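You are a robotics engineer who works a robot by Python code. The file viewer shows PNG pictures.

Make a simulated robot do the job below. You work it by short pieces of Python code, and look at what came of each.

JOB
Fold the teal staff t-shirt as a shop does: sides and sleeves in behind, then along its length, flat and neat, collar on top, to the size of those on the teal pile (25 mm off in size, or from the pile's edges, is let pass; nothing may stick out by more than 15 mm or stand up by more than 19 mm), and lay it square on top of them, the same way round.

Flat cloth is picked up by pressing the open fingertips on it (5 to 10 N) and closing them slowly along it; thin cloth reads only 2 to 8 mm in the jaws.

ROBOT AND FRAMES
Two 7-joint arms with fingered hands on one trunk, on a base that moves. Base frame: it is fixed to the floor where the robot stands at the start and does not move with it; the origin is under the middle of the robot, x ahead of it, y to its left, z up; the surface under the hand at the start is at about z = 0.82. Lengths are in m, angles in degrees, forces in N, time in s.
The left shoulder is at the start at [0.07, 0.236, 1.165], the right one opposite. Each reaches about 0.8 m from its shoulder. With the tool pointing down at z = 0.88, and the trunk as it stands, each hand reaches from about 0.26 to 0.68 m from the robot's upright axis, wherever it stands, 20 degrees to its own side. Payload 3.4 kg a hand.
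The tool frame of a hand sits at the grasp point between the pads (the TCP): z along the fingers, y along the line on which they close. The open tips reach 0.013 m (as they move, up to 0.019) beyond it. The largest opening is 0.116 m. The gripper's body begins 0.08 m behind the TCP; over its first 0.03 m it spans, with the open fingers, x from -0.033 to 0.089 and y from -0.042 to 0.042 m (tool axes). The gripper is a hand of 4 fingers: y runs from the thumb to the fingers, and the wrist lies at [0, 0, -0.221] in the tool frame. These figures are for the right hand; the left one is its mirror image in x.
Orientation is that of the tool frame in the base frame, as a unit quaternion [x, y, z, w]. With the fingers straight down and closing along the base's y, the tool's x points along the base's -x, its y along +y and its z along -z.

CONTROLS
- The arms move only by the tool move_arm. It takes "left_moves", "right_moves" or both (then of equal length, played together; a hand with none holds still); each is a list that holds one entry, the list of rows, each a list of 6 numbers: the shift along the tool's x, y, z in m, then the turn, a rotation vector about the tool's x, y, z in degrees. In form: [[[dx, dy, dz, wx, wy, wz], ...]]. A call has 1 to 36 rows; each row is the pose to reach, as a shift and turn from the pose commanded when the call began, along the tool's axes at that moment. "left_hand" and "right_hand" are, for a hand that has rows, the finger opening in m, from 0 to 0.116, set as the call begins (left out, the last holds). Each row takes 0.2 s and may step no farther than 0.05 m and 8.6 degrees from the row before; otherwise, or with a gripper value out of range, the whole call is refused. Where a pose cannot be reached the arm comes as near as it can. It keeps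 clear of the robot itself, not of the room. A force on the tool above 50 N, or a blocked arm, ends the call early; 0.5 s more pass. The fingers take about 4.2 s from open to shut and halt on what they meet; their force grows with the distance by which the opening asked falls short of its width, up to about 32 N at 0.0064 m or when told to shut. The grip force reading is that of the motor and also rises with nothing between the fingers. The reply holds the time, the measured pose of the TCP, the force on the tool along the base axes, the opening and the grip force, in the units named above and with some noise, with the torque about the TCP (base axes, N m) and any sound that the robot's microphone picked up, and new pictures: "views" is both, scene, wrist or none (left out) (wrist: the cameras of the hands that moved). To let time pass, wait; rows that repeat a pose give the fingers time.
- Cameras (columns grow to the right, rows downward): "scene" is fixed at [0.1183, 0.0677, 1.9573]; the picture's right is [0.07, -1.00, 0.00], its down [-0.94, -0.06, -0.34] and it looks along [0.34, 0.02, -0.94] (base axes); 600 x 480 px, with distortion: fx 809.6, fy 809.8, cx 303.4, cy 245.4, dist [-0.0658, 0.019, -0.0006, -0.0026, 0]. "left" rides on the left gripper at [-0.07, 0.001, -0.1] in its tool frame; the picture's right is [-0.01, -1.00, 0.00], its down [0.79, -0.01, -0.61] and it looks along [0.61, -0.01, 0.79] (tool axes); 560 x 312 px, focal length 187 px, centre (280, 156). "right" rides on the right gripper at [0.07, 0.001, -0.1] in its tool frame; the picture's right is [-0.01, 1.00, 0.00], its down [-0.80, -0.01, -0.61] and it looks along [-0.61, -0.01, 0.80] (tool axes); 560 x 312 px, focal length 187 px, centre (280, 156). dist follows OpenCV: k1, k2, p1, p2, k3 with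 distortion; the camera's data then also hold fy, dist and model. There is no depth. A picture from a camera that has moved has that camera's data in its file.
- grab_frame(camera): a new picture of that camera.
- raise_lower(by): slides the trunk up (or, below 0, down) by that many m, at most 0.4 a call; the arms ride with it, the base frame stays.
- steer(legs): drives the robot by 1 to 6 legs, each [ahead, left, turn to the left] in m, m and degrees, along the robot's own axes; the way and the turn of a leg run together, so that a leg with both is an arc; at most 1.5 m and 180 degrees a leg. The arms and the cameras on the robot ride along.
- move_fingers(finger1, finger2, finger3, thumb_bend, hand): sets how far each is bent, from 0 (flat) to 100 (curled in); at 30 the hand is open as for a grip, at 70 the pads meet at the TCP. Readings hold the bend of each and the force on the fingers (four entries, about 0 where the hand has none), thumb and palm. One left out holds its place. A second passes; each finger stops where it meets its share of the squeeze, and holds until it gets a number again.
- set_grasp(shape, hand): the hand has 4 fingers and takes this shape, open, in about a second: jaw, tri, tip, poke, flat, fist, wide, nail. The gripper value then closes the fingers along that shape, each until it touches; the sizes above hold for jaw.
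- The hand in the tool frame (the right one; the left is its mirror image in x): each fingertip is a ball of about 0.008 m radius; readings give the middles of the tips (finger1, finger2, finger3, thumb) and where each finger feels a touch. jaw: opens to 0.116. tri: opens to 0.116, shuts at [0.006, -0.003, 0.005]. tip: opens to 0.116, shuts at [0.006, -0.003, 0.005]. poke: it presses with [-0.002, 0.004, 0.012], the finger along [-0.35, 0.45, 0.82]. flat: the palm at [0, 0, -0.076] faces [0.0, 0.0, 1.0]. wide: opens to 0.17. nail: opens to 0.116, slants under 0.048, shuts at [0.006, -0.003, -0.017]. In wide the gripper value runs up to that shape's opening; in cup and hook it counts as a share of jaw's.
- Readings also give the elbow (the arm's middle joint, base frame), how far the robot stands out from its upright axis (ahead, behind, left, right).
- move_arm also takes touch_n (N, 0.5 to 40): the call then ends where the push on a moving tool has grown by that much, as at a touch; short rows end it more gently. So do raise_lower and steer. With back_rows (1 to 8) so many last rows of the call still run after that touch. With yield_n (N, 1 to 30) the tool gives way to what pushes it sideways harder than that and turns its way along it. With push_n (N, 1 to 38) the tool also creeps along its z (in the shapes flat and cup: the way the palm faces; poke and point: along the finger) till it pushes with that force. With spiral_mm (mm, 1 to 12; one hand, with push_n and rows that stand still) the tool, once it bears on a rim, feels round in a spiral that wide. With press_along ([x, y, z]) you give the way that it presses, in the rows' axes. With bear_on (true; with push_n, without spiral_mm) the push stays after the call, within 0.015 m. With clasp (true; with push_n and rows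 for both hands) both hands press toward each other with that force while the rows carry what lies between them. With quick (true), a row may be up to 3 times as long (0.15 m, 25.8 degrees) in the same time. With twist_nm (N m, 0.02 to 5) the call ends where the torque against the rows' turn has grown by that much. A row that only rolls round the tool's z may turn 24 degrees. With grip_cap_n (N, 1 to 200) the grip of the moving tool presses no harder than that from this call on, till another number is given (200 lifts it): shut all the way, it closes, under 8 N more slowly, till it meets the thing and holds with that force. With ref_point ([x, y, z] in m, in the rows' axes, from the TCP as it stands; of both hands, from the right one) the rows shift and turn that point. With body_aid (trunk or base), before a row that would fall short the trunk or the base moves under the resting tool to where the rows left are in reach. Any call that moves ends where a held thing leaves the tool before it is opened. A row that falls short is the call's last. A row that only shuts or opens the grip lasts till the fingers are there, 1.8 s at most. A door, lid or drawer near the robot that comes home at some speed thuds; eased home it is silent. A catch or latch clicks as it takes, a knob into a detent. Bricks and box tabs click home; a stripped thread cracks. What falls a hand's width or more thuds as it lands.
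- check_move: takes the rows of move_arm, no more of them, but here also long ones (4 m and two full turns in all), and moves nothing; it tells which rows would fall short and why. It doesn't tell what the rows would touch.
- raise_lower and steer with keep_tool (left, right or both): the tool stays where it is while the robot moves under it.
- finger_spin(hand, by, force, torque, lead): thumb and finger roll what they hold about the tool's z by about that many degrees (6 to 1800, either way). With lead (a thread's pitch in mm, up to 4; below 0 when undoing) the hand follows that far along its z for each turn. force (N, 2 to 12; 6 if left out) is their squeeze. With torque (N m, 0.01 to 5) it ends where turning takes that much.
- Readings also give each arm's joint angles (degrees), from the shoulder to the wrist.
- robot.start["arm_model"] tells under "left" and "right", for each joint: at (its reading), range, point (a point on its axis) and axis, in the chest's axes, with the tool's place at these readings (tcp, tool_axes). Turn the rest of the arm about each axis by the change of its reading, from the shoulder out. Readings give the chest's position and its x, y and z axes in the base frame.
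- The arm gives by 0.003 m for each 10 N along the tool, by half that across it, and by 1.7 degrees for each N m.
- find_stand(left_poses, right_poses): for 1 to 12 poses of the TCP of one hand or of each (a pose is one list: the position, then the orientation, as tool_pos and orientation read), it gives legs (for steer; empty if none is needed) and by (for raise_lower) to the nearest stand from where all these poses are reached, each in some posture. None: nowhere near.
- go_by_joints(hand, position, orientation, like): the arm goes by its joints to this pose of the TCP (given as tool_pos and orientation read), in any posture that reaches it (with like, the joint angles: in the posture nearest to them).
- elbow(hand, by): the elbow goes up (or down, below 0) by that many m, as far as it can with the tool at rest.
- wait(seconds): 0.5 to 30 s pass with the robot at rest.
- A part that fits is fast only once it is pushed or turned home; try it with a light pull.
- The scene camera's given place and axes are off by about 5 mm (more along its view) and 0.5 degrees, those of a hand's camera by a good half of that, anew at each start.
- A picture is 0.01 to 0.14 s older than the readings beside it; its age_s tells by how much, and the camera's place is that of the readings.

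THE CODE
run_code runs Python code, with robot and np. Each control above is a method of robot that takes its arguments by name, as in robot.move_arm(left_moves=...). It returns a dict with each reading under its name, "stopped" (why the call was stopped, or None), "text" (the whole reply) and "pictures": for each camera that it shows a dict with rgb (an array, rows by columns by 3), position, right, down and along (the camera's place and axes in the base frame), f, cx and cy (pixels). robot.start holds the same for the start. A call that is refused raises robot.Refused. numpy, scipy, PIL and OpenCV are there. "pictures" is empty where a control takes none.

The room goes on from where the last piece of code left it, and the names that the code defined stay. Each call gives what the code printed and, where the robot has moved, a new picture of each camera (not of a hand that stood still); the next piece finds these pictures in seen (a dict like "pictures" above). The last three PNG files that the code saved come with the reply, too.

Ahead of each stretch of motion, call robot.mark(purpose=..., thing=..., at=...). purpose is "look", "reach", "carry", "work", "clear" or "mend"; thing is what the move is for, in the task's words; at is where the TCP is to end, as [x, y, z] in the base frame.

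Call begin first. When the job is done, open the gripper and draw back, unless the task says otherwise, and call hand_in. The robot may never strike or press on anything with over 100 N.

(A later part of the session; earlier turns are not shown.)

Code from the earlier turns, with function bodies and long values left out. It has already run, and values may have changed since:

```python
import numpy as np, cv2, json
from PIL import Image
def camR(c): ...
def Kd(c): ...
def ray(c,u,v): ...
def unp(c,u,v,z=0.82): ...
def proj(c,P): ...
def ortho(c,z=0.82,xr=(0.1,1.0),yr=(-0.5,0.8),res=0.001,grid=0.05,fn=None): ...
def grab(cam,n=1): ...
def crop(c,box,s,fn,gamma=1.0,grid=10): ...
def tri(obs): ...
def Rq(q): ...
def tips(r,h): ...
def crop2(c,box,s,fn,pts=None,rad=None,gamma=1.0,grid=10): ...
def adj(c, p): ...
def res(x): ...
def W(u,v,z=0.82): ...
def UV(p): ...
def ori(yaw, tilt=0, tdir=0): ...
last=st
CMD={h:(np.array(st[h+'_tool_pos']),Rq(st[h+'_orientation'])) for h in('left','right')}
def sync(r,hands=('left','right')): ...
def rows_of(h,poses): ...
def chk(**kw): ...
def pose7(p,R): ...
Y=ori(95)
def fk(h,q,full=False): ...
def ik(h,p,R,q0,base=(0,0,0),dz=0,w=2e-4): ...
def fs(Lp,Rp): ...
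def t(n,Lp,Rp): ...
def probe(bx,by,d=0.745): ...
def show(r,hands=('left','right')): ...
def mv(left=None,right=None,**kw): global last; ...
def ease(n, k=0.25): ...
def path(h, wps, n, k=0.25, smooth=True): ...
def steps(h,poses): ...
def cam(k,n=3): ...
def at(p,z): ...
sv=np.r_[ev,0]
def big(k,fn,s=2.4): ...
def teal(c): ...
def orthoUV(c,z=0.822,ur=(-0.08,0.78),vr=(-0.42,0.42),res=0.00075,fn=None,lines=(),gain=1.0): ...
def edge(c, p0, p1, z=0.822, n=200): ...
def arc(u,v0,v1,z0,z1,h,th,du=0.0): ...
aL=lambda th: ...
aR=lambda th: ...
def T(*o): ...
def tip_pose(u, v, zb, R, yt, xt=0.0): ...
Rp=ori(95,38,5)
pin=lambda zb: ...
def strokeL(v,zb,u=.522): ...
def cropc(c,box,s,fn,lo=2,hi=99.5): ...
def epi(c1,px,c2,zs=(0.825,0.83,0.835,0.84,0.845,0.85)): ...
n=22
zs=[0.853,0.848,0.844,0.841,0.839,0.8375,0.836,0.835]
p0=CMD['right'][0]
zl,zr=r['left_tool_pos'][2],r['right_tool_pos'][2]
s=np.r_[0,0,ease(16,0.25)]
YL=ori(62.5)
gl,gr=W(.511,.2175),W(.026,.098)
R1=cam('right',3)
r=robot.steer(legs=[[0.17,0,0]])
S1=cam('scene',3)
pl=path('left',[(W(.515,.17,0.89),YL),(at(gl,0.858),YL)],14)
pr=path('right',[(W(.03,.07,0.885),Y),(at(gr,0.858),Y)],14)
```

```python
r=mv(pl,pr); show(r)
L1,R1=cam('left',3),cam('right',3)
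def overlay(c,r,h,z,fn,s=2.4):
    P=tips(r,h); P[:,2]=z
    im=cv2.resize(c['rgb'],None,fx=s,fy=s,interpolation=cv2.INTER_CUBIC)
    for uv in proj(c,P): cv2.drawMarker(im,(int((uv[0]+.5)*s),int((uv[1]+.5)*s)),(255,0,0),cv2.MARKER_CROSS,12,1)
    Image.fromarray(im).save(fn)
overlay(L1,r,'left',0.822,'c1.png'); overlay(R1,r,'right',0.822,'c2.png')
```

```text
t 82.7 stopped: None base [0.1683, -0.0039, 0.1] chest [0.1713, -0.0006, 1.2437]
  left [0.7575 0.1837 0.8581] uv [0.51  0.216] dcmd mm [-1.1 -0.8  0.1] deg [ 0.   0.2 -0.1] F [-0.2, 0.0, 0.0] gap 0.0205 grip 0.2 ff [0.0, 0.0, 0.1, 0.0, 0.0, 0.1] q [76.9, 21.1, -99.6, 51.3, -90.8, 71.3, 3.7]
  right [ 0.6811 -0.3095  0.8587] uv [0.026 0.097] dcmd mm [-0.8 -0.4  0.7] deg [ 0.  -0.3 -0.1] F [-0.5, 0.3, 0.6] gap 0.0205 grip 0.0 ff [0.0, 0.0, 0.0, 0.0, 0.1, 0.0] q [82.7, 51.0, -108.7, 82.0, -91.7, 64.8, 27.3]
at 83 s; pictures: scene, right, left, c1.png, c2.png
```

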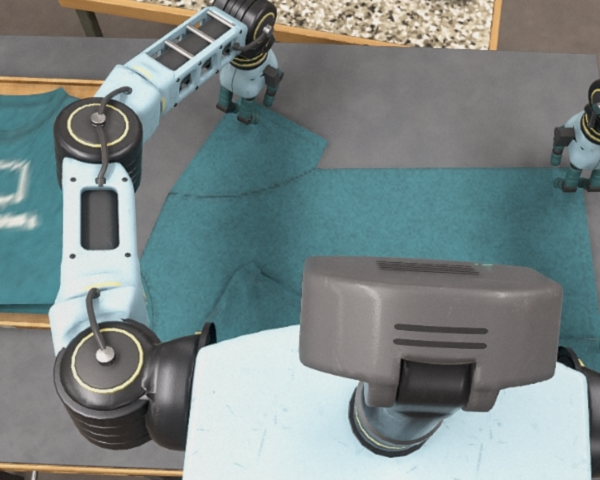

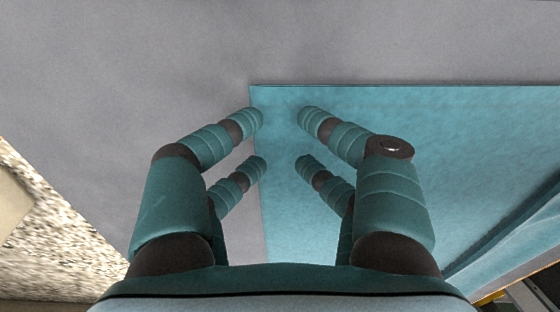

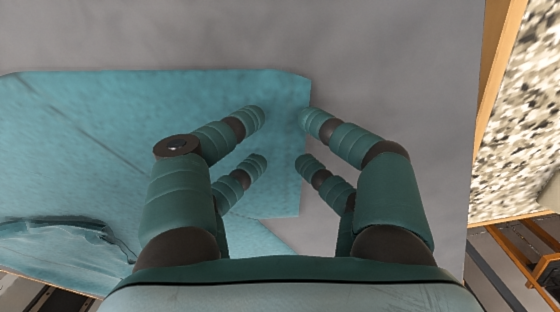

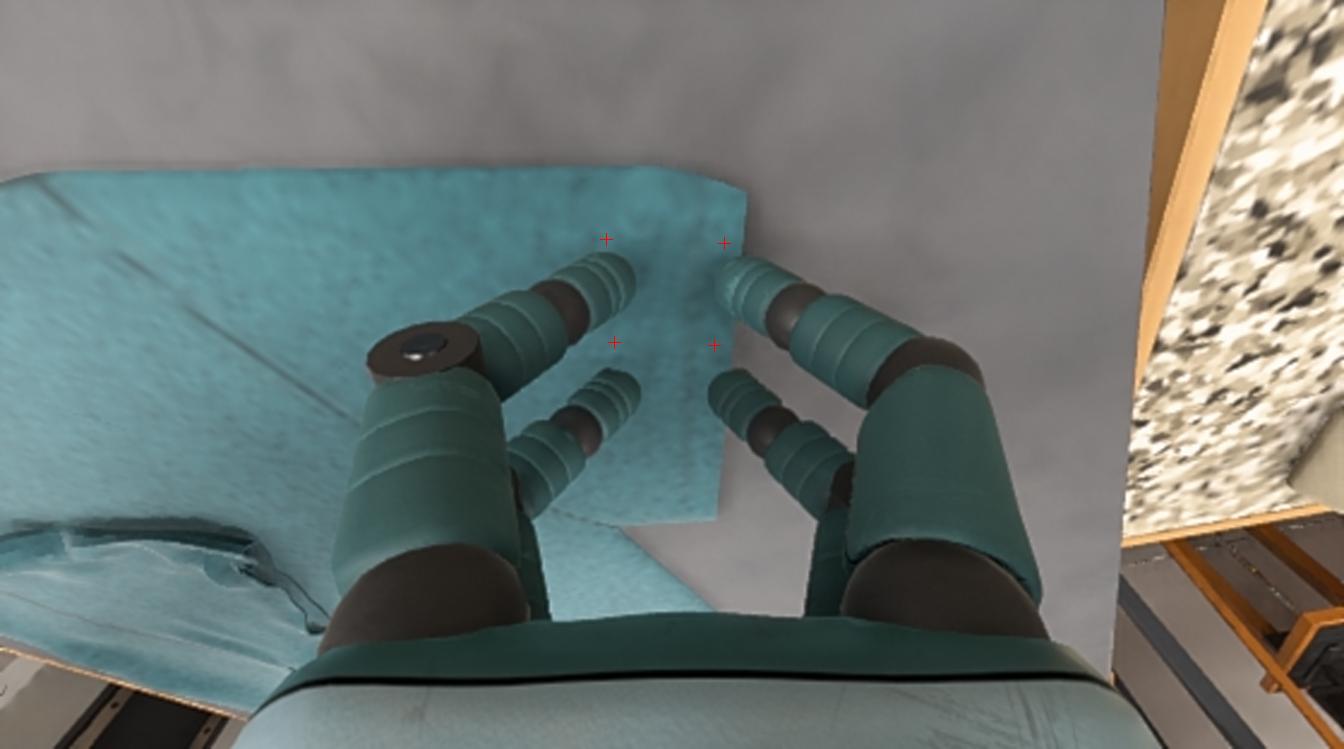

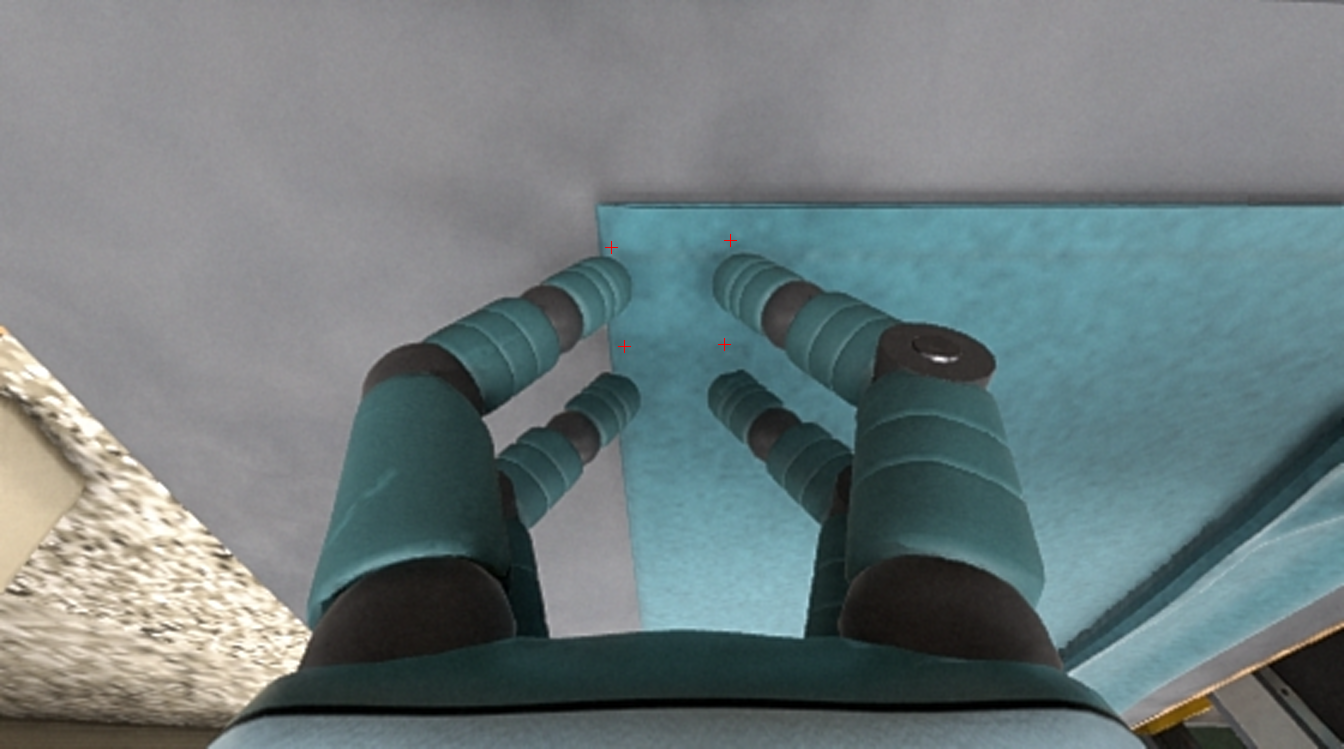

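```python
nL=-YL[:,1]; tL=-YL[:,0]   # outward normal of the sleeve hem, and along it towards the tip
gl2=gl+0.004*nL+0.003*tL; gr2=gr+0.0015*sv
zs=[0.852,0.846,0.841,0.838,0.836,0.8345,0.833,0.832,0.831]
r=mv([(at(gl2,z),YL) for z in zs],[(at(gr2,z),Y) for z in zs],touch_n=3.5); show(r)
CMD['left']=(at(gl2,r['left_tool_pos'][2]),YL); CMD['right']=(at(gr2,r['right_tool_pos'][2]),Y)
robot.mark(purpose='work',thing='pinch up far sleeve and hem corner of the teal t-shirt',at=list(map(float,at(gl2-0.008*nL,0.835))))
r=mv([CMD['left']]*4,[CMD['right']]*4,push_n=7); show(r)
ds=[0.002,0.0045,0.007,0.008,0.008,0.008,0.008]
r=mv([(CMD['left'][0]-nL*d,YL) for d in ds],[(CMD['right'][0]-sv*d,Y) for d in ds],push_n=7,left_hand=0.0,right_hand=0.0); show(r)
print(r['left_fingertips'],r['right_fingertips'])
L1=big('left','c1.png'); R1=big('right','c2.png'); S1=cam('scene',3); orthoUV(S1,fn='c3.png',vr=(-0.2,0.32));
```

```text
t 85.1 stopped: stopped in row 9 (right hand): the force on the tool changed by as much as was asked; the commanded pose now lies on the row's line, as far along as the tool got base [0.1683, -0.0039, 0.1] chest [0.171, -0.0007, 1.2436]
  left [0.7634 0.1853 0.835 ] uv [0.511 0.222] dcmd mm [-0.2 -0.   4. ] deg [0.1 0.1 0. ] F [-0.2, -0.1, 1.2] gap 0.0205 grip 0.1 ff [0.0, 0.0, 0.0, 0.0, 0.0, 0.0] q [74.1, 17.1, -99.4, 43.1, -90.5, 69.3, -0.3]
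  right [ 0.6829 -0.3089  0.836 ] uv [0.026 0.099] dcmd mm [-0.5  0.   5. ] deg [ 0.  -0.2 -0.1] F [-0.1, -0.5, 1.2] gap 0.0205 grip 0.1 ff [0.0, 0.1, 0.0, 0.1, 0.0, 0.0] q [79.8, 48.8, -108.8, 78.4, -91.9, 62.4, 26.4]
t 86.5 stopped: None base [0.1683, -0.0039, 0.1] chest [0.1693, -0.0006, 1.2438]
  left [0.763  0.1852 0.8343] uv [0.511 0.222] dcmd mm [-0.6 -0.1 -0.7] deg [0.1 0.1 0. ] F [-0.2, 0.3, 7.1] gap 0.0186 grip 0.0 ff [0.0, 0.1, 0.0, 0.2, 0.0, 0.0] q [73.9, 16.6, -99.3, 42.0, -90.4, 69.3, -0.8]
  right [ 0.6827 -0.3091  0.8353] uv [0.026 0.099] dcmd mm [-0.7 -0.2 -0.7] deg [ 0.  -0.2 -0.1] F [0.1, -0.5, 6.2] gap 0.0205 grip 0.1 ff [0.1, 0.0, 0.1, 0.0, 0.1, 0.0] q [79.5, 48.5, -108.7, 77.8, -91.7, 62.3, 26.1]
t 88.5 stopped: None base [0.1683, -0.0039, 0.1] chest [0.1687, -0.0004, 1.2437]
  left [0.7557 0.1887 0.8354] uv [0.515 0.215] dcmd mm [-0.8 -0.3  0.4] deg [-0.1  0.1  0. ] F [0.4, -1.7, 6.1] gap 0.0 grip 32.4 ff [0.1, 0.0, 0.0, 0.0, 0.0, 0.0] q [74.3, 19.5, -99.7, 47.1, -90.9, 68.9, 1.4]
  right [ 0.6742 -0.3096  0.8361] uv [0.026 0.09 ] dcmd mm [-1.2  0.   0.1] deg [ 0.3 -0.2 -0.1] F [-1.5, 0.3, 7.5] gap 0.0 grip 32.2 ff [0.0, 0.0, 0.0, 0.0, 0.0, 0.0] q [79.7, 50.2, -109.0, 80.4, -92.5, 62.1, 27.2]
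[[-0.0186, 0.0098, 0.0053], [0.0188, 0.008, 0.0054], [0.0192, -0.0067, 0.0059], [-0.0193, -0.0062, 0.0047]] [[0.0185, 0.0044, 0.0053], [-0.0194, 0.0052, 0.0058], [-0.0194, -0.0044, 0.0062], [0.0179, -0.0051, 0.0036]]
at 89 s; pictures: scene, right, left, c1.png, c2.png, c3.png
```

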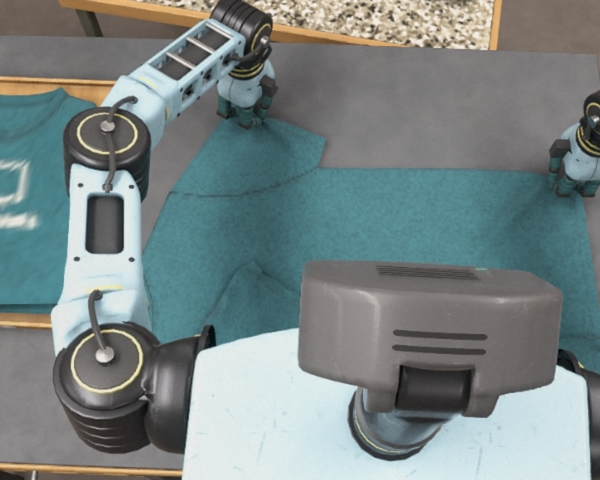

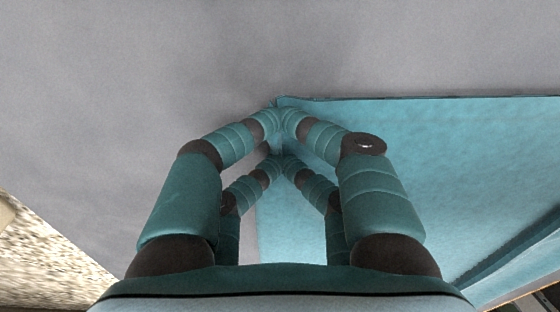

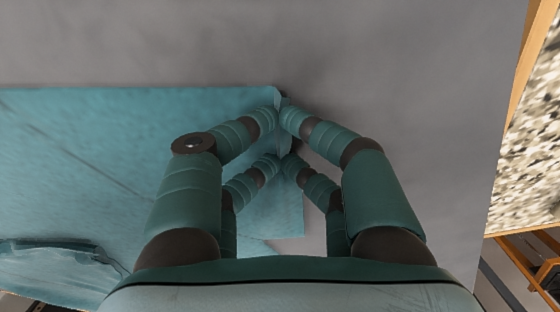

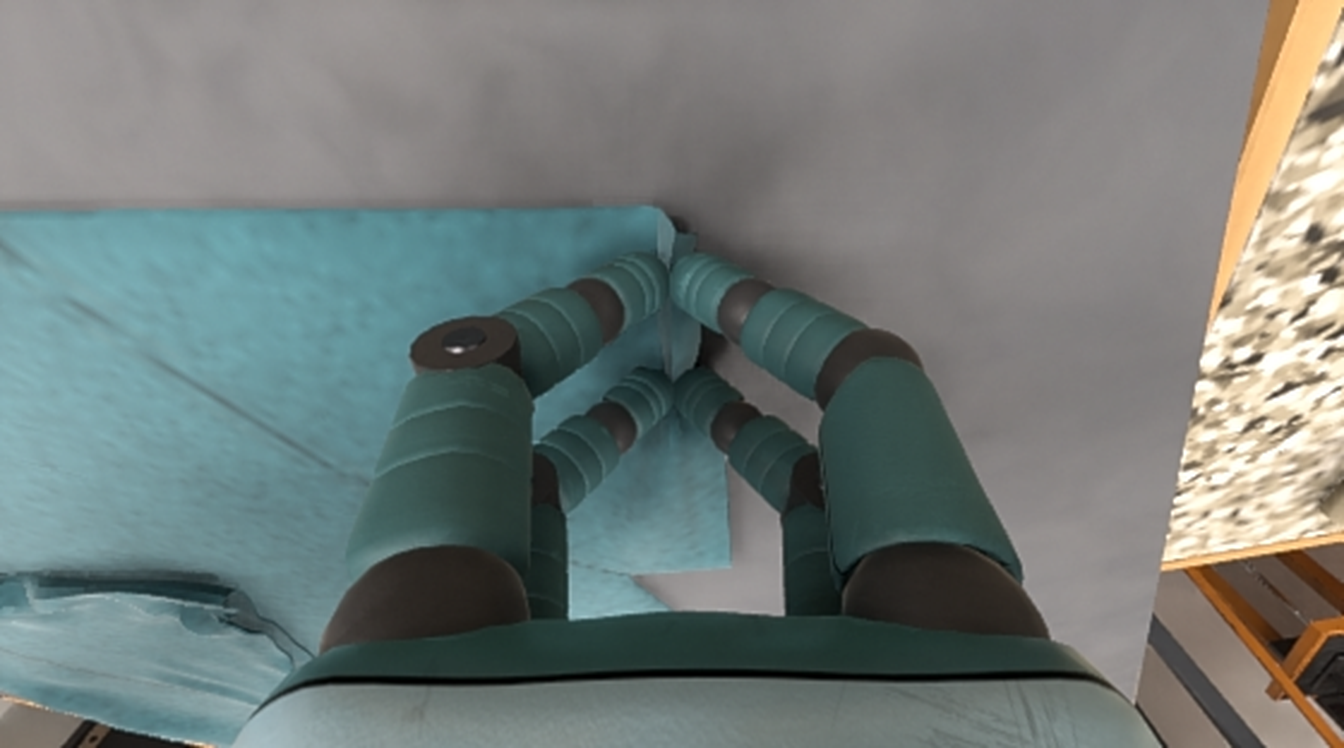

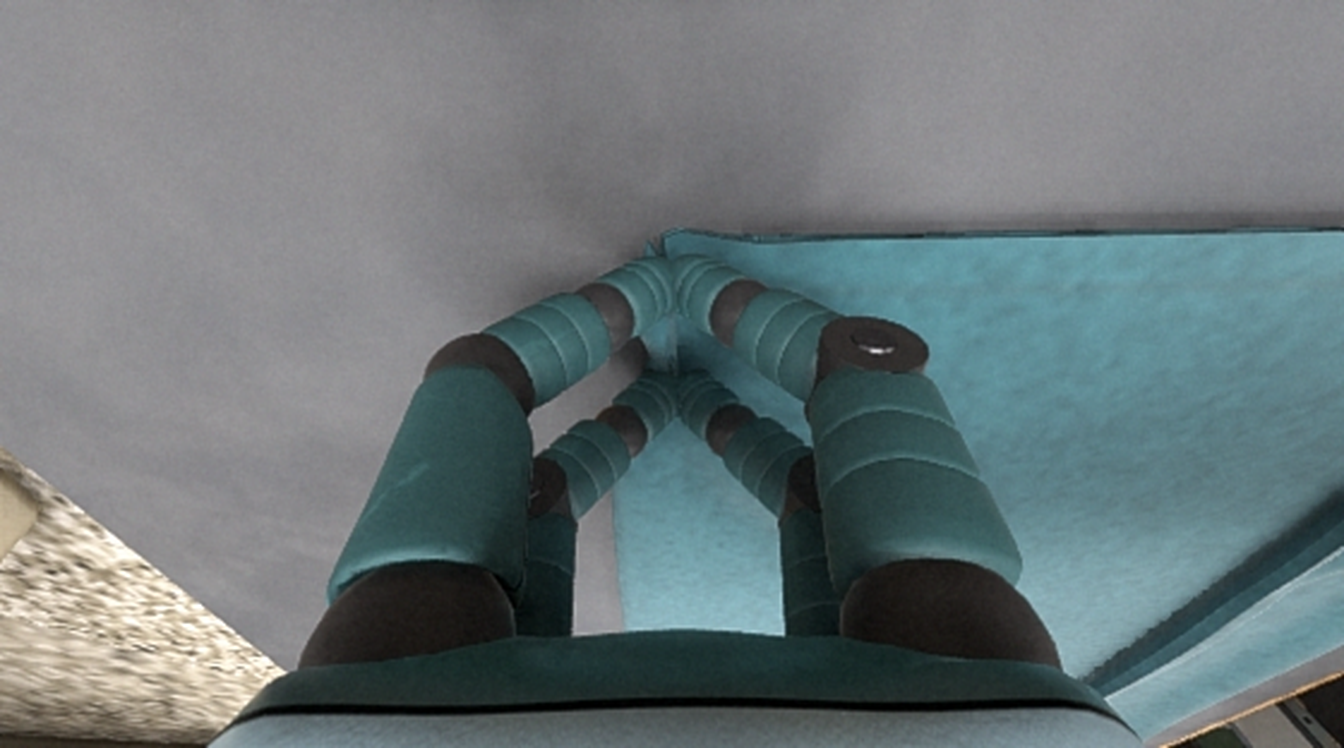

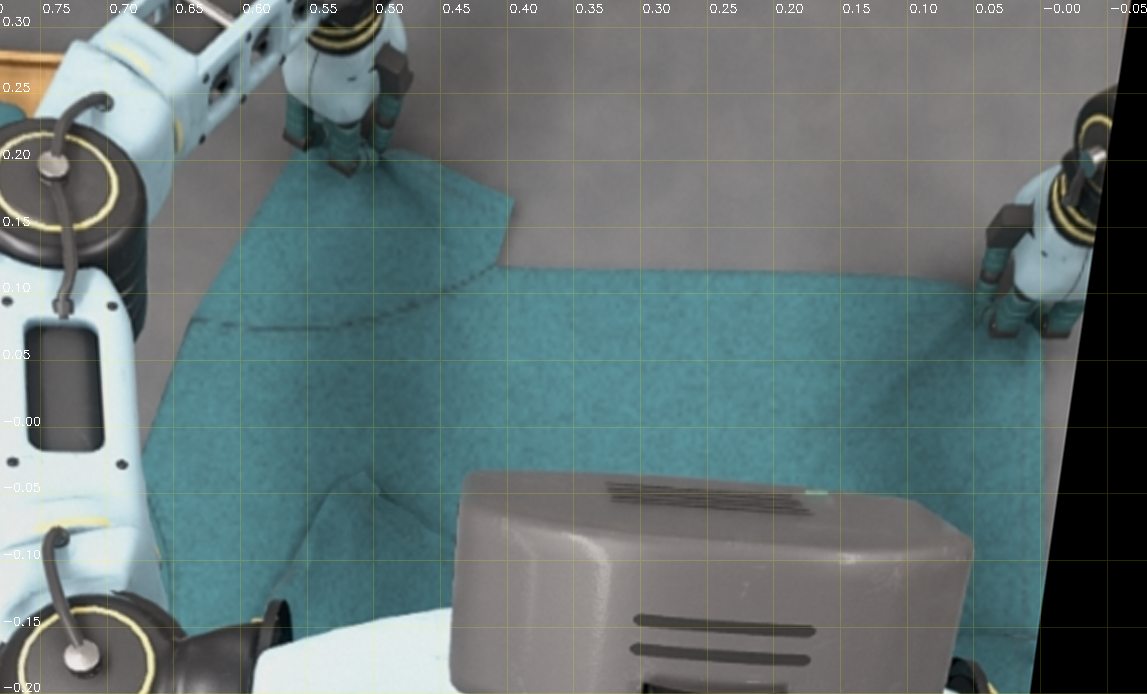

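```python
CMD['left']=(at(CMD['left'][0],0.835),YL); CMD['right']=(at(CMD['right'][0],0.836),Y)
robot.mark(purpose='work',thing='fold the far side and sleeve of the teal t-shirt in',at=list(map(float,W(.515,-.168,0.85))))
n=18
pl=path('left',[(W(.517,.20,0.86),ori(65)),(W(.519,.12,0.945),ori(78)),(W(.517,.045,1.012),ori(91)),(W(.515,.008,1.022),Y)],n,0.2)
pr=path('right',[(W(.025,.083,0.848),Y),(W(.023,.055,0.876),Y),(W(.024,.025,0.896),Y),(W(.026,.006,0.899),Y)],n,0.2)
chk(left=pl,right=pr)
r=mv(pl,pr); show(r)
L1=big('left','c1.png'); R1=big('right','c2.png'); S1=cam('scene',3); orthoUV(S1,fn='c3.png',vr=(-0.2,0.32));
```

```text
every row is in reach
left fingertips at the last pose, as now bent (base frame): [[0.538, 0.19, 1.014], [0.542, 0.152, 1.014], [0.557, 0.153, 1.013], [0.553, 0.191, 1.014]]
right fingertips at the last pose, as now bent (base frame): [[0.586, -0.336, 0.891], [0.582, -0.298, 0.89], [0.592, -0.298, 0.89], [0.596, -0.334, 0.892]]
t 93.6 stopped: None base [0.1683, -0.0039, 0.1] chest [0.17, -0.0004, 1.243]
  left [0.5482 0.1708 1.0189] uv [0.516 0.007] dcmd mm [-1.4  0.6 -3.1] deg [ 0.1 -0.1 -0.1] F [-0.2, -0.5, -0.7] gap 0.0 grip 31.6 ff [0.1, 0.1, 0.1, 0.0, 0.0, 0.0] q [95.3, 55.6, -95.9, 125.8, -88.8, 87.0, 74.9]
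  right [ 0.5892 -0.3168  0.8963] uv [0.026 0.005] dcmd mm [-1.   0.3 -2.7] deg [ 0.  -0.3 -0.1] F [0.2, -0.1, -0.1] gap 0.0089 grip 17.9 ff [0.1, 0.0, 0.1, 0.0, 0.0, 0.0] q [86.8, 70.2, -108.8, 110.1, -99.3, 69.6, 36.9]
at 98 s; pictures: scene, right, left, c1.png, c2.png, c3.png
```

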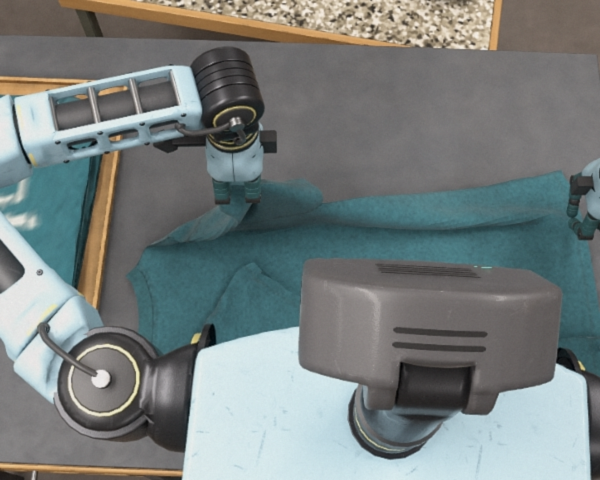

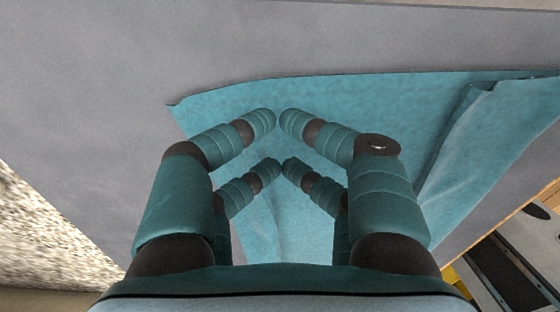

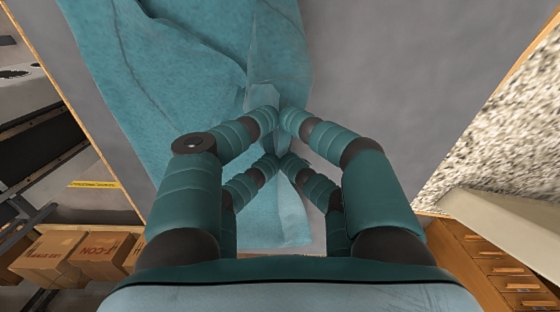

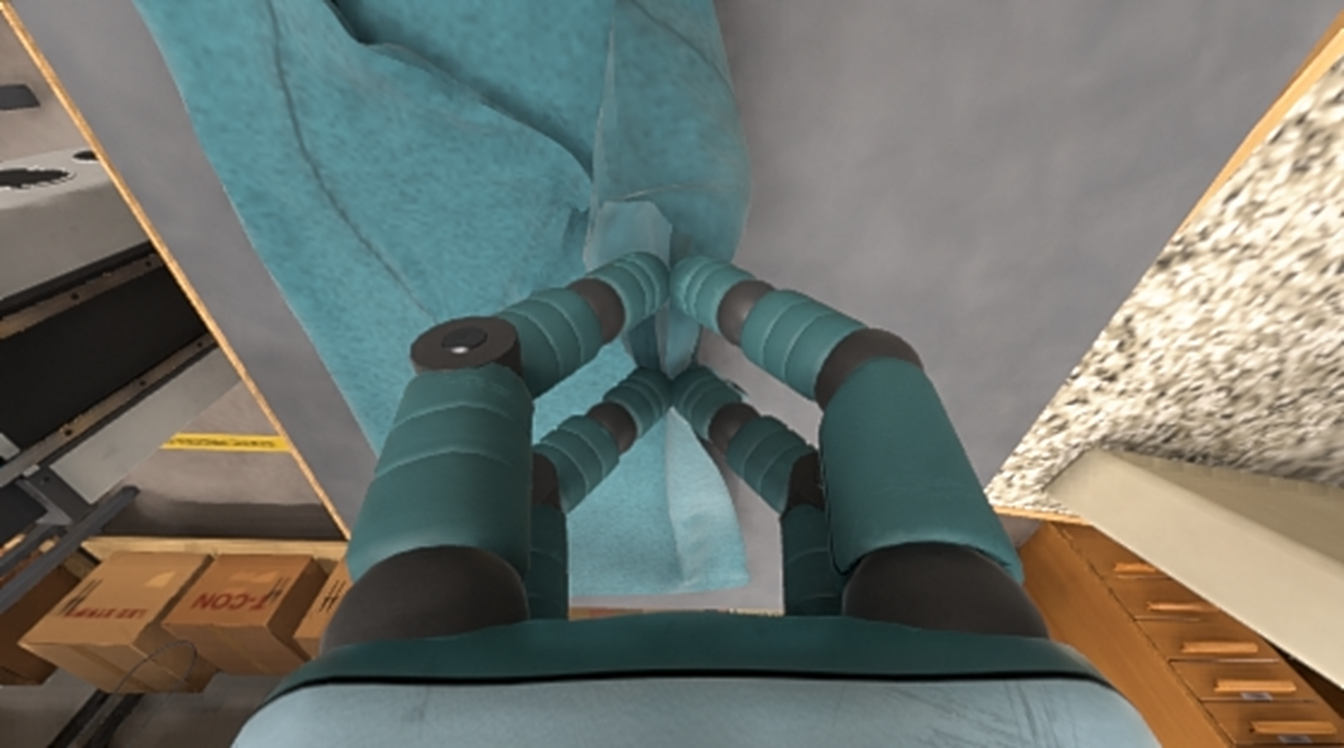

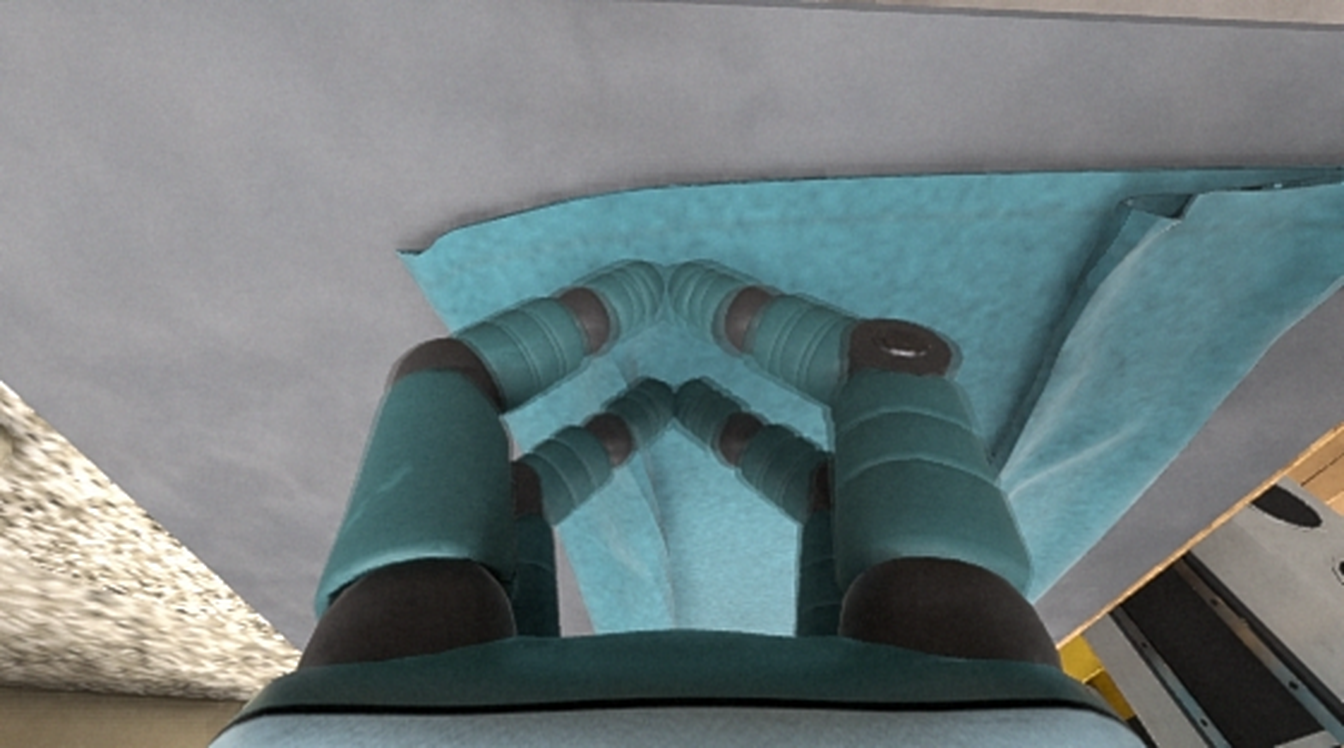

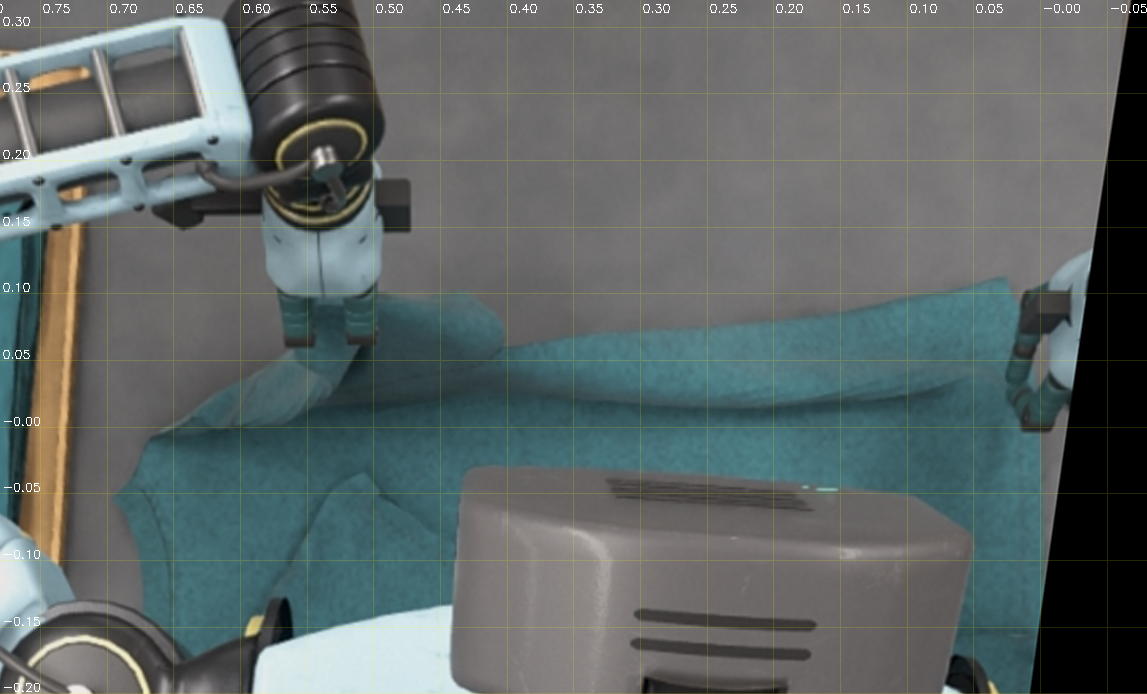

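```python
R1=cam('right',1)
for px in [(166,104),(186,138),(215,85),(280,77),(400,72)]: print(px,UV(unp(R1,*px,0.823)).round(4))
for px in [(563,170),(520,178),(470,186),(420,191)]: print(px,UV(unp(S1,*px,0.823)).round(4))
cropc(R1,(130,50,330,200),6,'c1.png')
```

```text
(166, 104) [0.0239 0.1135]
(186, 138) [0.0618 0.1063]
(215, 85) [0.0066 0.063 ]
(280, 77) [0.0003 0.005 ]
(400, 72) [-0.003  -0.0977]
(563, 170) [0.0227 0.1118]
(520, 178) [0.0928 0.0984]
(470, 186) [0.1729 0.0854]
(420, 191) [0.2513 0.0777]
at 100 s; pictures: c1.png
```

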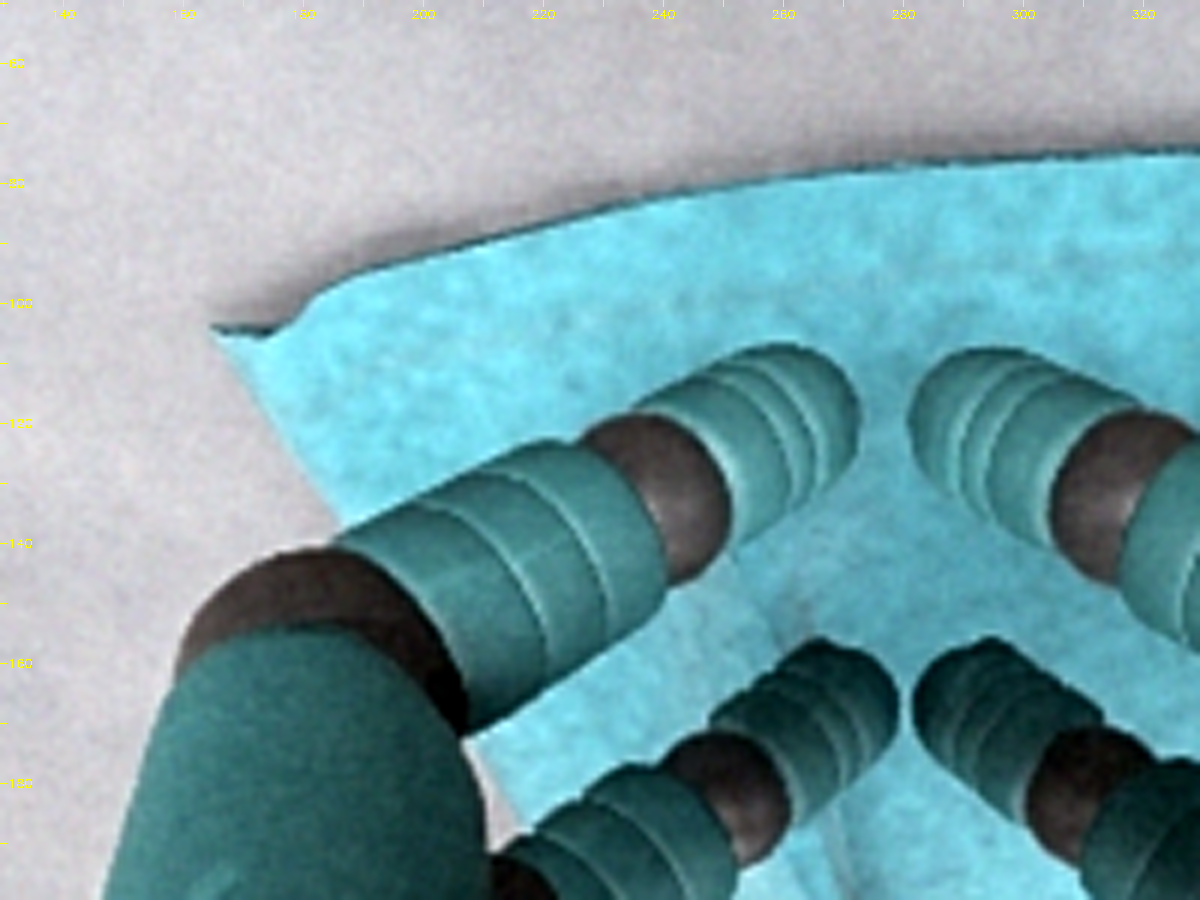

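```python
YR=ori(105); gr3=W(.0475,.0805); nR=-YR[:,1]
robot.mark(purpose='mend',thing='grip the far hem corner of the teal t-shirt again',at=list(map(float,at(gr3,0.835))))
pr=path('right',[(W(.04,.06,0.89),ori(102)),(at(gr3,0.86),YR),(at(gr3,0.846),YR)],9)
r=mv(None,pr,right_hand=0.030)
R1=cam('right',2); overlay(R1,r,'right',0.822,'c1.png'); show(r,['right'])
```

```text
t 103.2 stopped: None base [0.1683, -0.0039, 0.1] chest [0.1704, -0.0002, 1.2439]
  right [ 0.6614 -0.2895  0.8432] uv [0.047 0.079] dcmd mm [-1.2 -0.3 -2.8] deg [-0.1  0.1 -0. ] F [0.0, -0.1, 0.6] gap 0.0297 grip 0.1 ff [0.0, 0.0, 0.1, 0.0, 0.0, 0.0] q [80.8, 50.9, -109.2, 86.4, -94.8, 63.5, 22.6]
at 103 s; pictures: scene, right, c1.png
```

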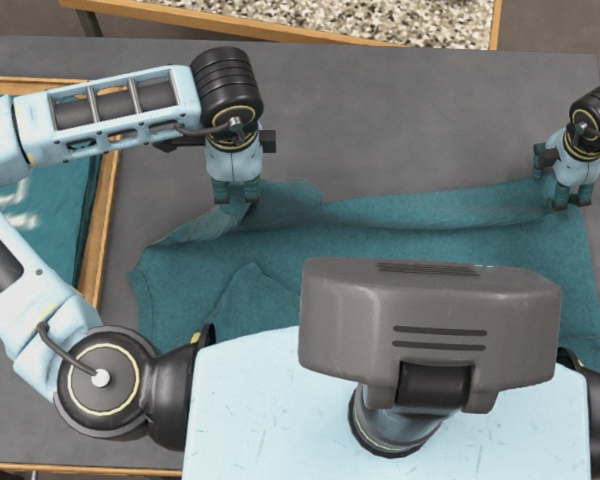

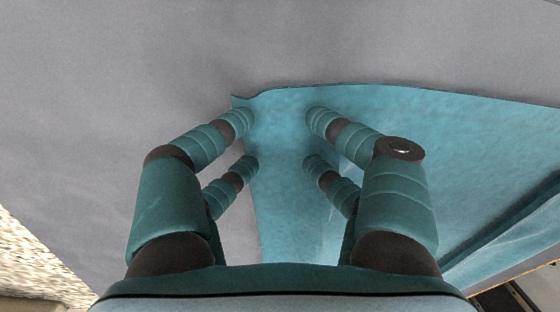

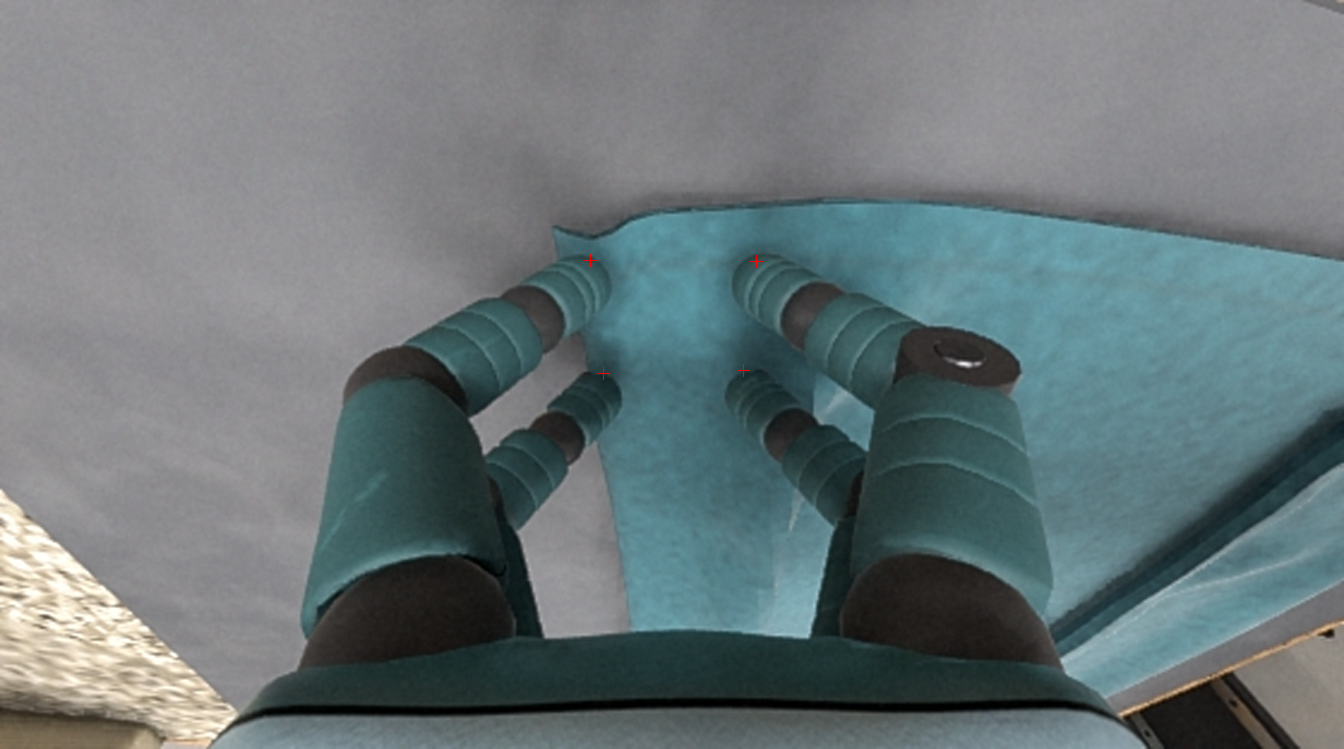

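```python
def resync(h,r=None):
    r=r or last; CMD[h]=(np.array(r[h+'_tool_pos']),CMD[h][1])
resync('right'); g=CMD['right'][0].copy()
r=mv(None,[(at(g,z),YR) for z in (0.840,0.8375,0.8355,0.834,0.833,0.832)],touch_n=3.5)
CMD['right']=(at(g,r['right_tool_pos'][2]),YR)
r=mv(None,[CMD['right']]*4,push_n=7)
ds=[0.002,0.005,0.008,0.0105,0.013,0.014,0.014,0.014,0.014]
r=mv(None,[(CMD['right'][0]-nR*d,YR) for d in ds],push_n=7,right_hand=0.0); show(r)
print(r['right_fingertips'])
R1=big('right','c2.png')
```

```text
t 108.2 stopped: None base [0.1683, -0.0039, 0.1] chest [0.1698, 0.0003, 1.2439]
  left [0.5482 0.1718 1.0192] uv [0.517 0.007] dcmd mm [-1.4  1.6 -2.8] deg [ 0.1 -0.1 -0.1] F [-0.8, 0.3, 0.2] gap 0.0 grip 31.3 ff [0.0, 0.0, 0.1, 0.0, 0.0, 0.0] q [95.2, 55.6, -96.0, 125.8, -88.8, 86.9, 74.8]
  right [ 0.6487 -0.292   0.8362] uv [0.046 0.066] dcmd mm [0.8 1.1 0.6] deg [ 0.  -0.2 -0. ] F [1.4, 0.4, 5.7] gap 0.0 grip 32.4 ff [0.0, 0.1, 0.0, 0.0, 0.1, 0.0] q [80.0, 52.9, -109.6, 89.0, -96.4, 62.3, 23.9]
[[0.0187, 0.0107, 0.0047], [-0.0192, 0.0079, 0.0049], [-0.0191, -0.0081, 0.0058], [0.0171, -0.0046, 0.0052]]
at 108 s; pictures: scene, right, c2.png
```

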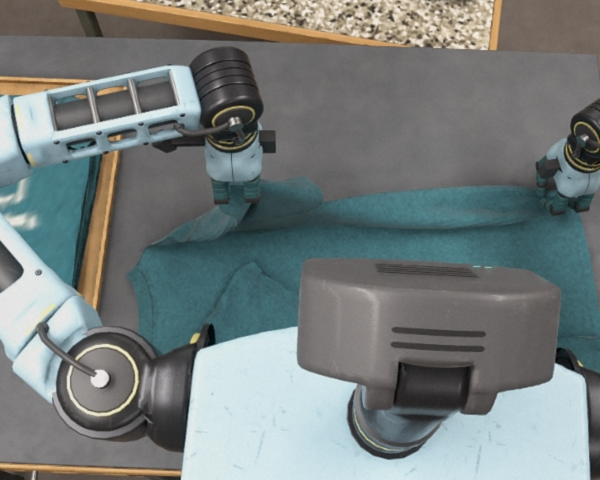

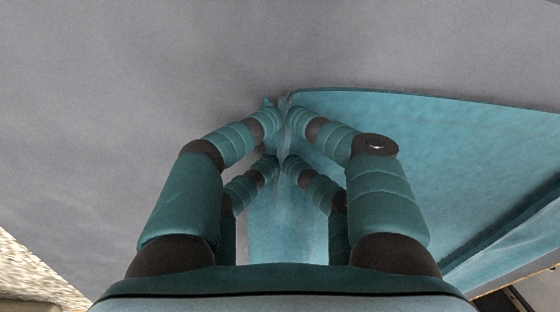

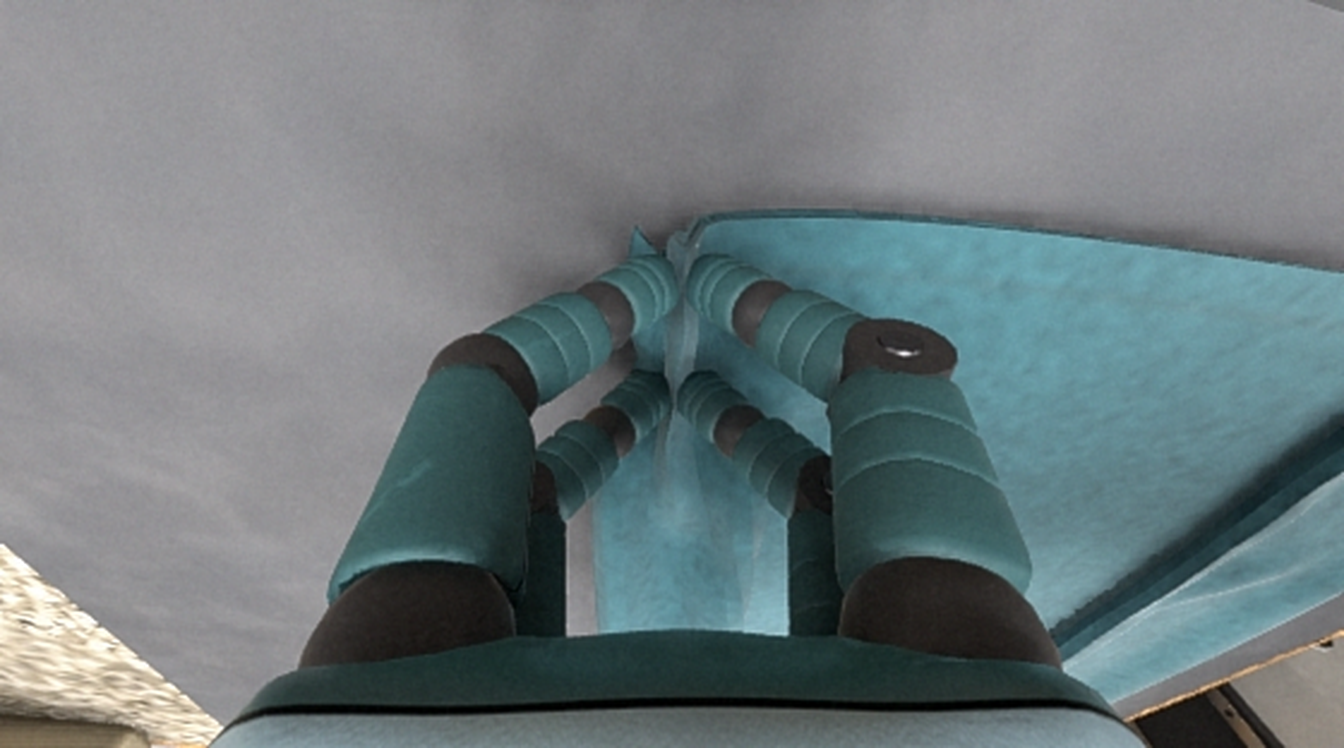

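```python
CMD['right']=(at(CMD['right'][0],0.8345),YR)
robot.mark(purpose='work',thing='fold the far side and sleeve of the teal t-shirt in',at=list(map(float,W(.026,-.035,0.846))))
pr=path('right',[(W(.038,.06,0.852),ori(103)),(W(.026,.035,0.878),ori(98)),(W(.023,.012,0.888),Y)],9)
r=mv(None,pr); show(r)
L1=big('left','c1.png'); R1=big('right','c2.png'); S1=cam('scene',3); orthoUV(S1,fn='c3.png',vr=(-0.2,0.2));
```

```text
t 110.4 stopped: None base [0.1683, -0.0039, 0.1] chest [0.17, -0.0004, 1.2439]
  left [0.5484 0.1713 1.0192] uv [0.516 0.007] dcmd mm [-1.2  1.1 -2.8] deg [ 0.1 -0.1 -0.1] F [-0.5, 0.1, -0.2] gap 0.0 grip 32.1 ff [0.0, 0.0, 0.1, 0.0, 0.1, 0.0] q [95.2, 55.6, -96.0, 125.8, -88.8, 86.9, 74.8]
  right [ 0.5972 -0.319   0.8867] uv [0.023 0.013] dcmd mm [ 0.8  0.5 -1.3] deg [0.  0.  0.3] F [0.0, 0.6, -0.4] gap 0.0 grip 32.1 ff [0.0, 0.0, 0.0, 0.0, 0.0, 0.0] q [85.1, 68.4, -108.4, 106.9, -99.0, 68.5, 35.3]
at 111 s; pictures: scene, right, c1.png, c2.png, c3.png
```

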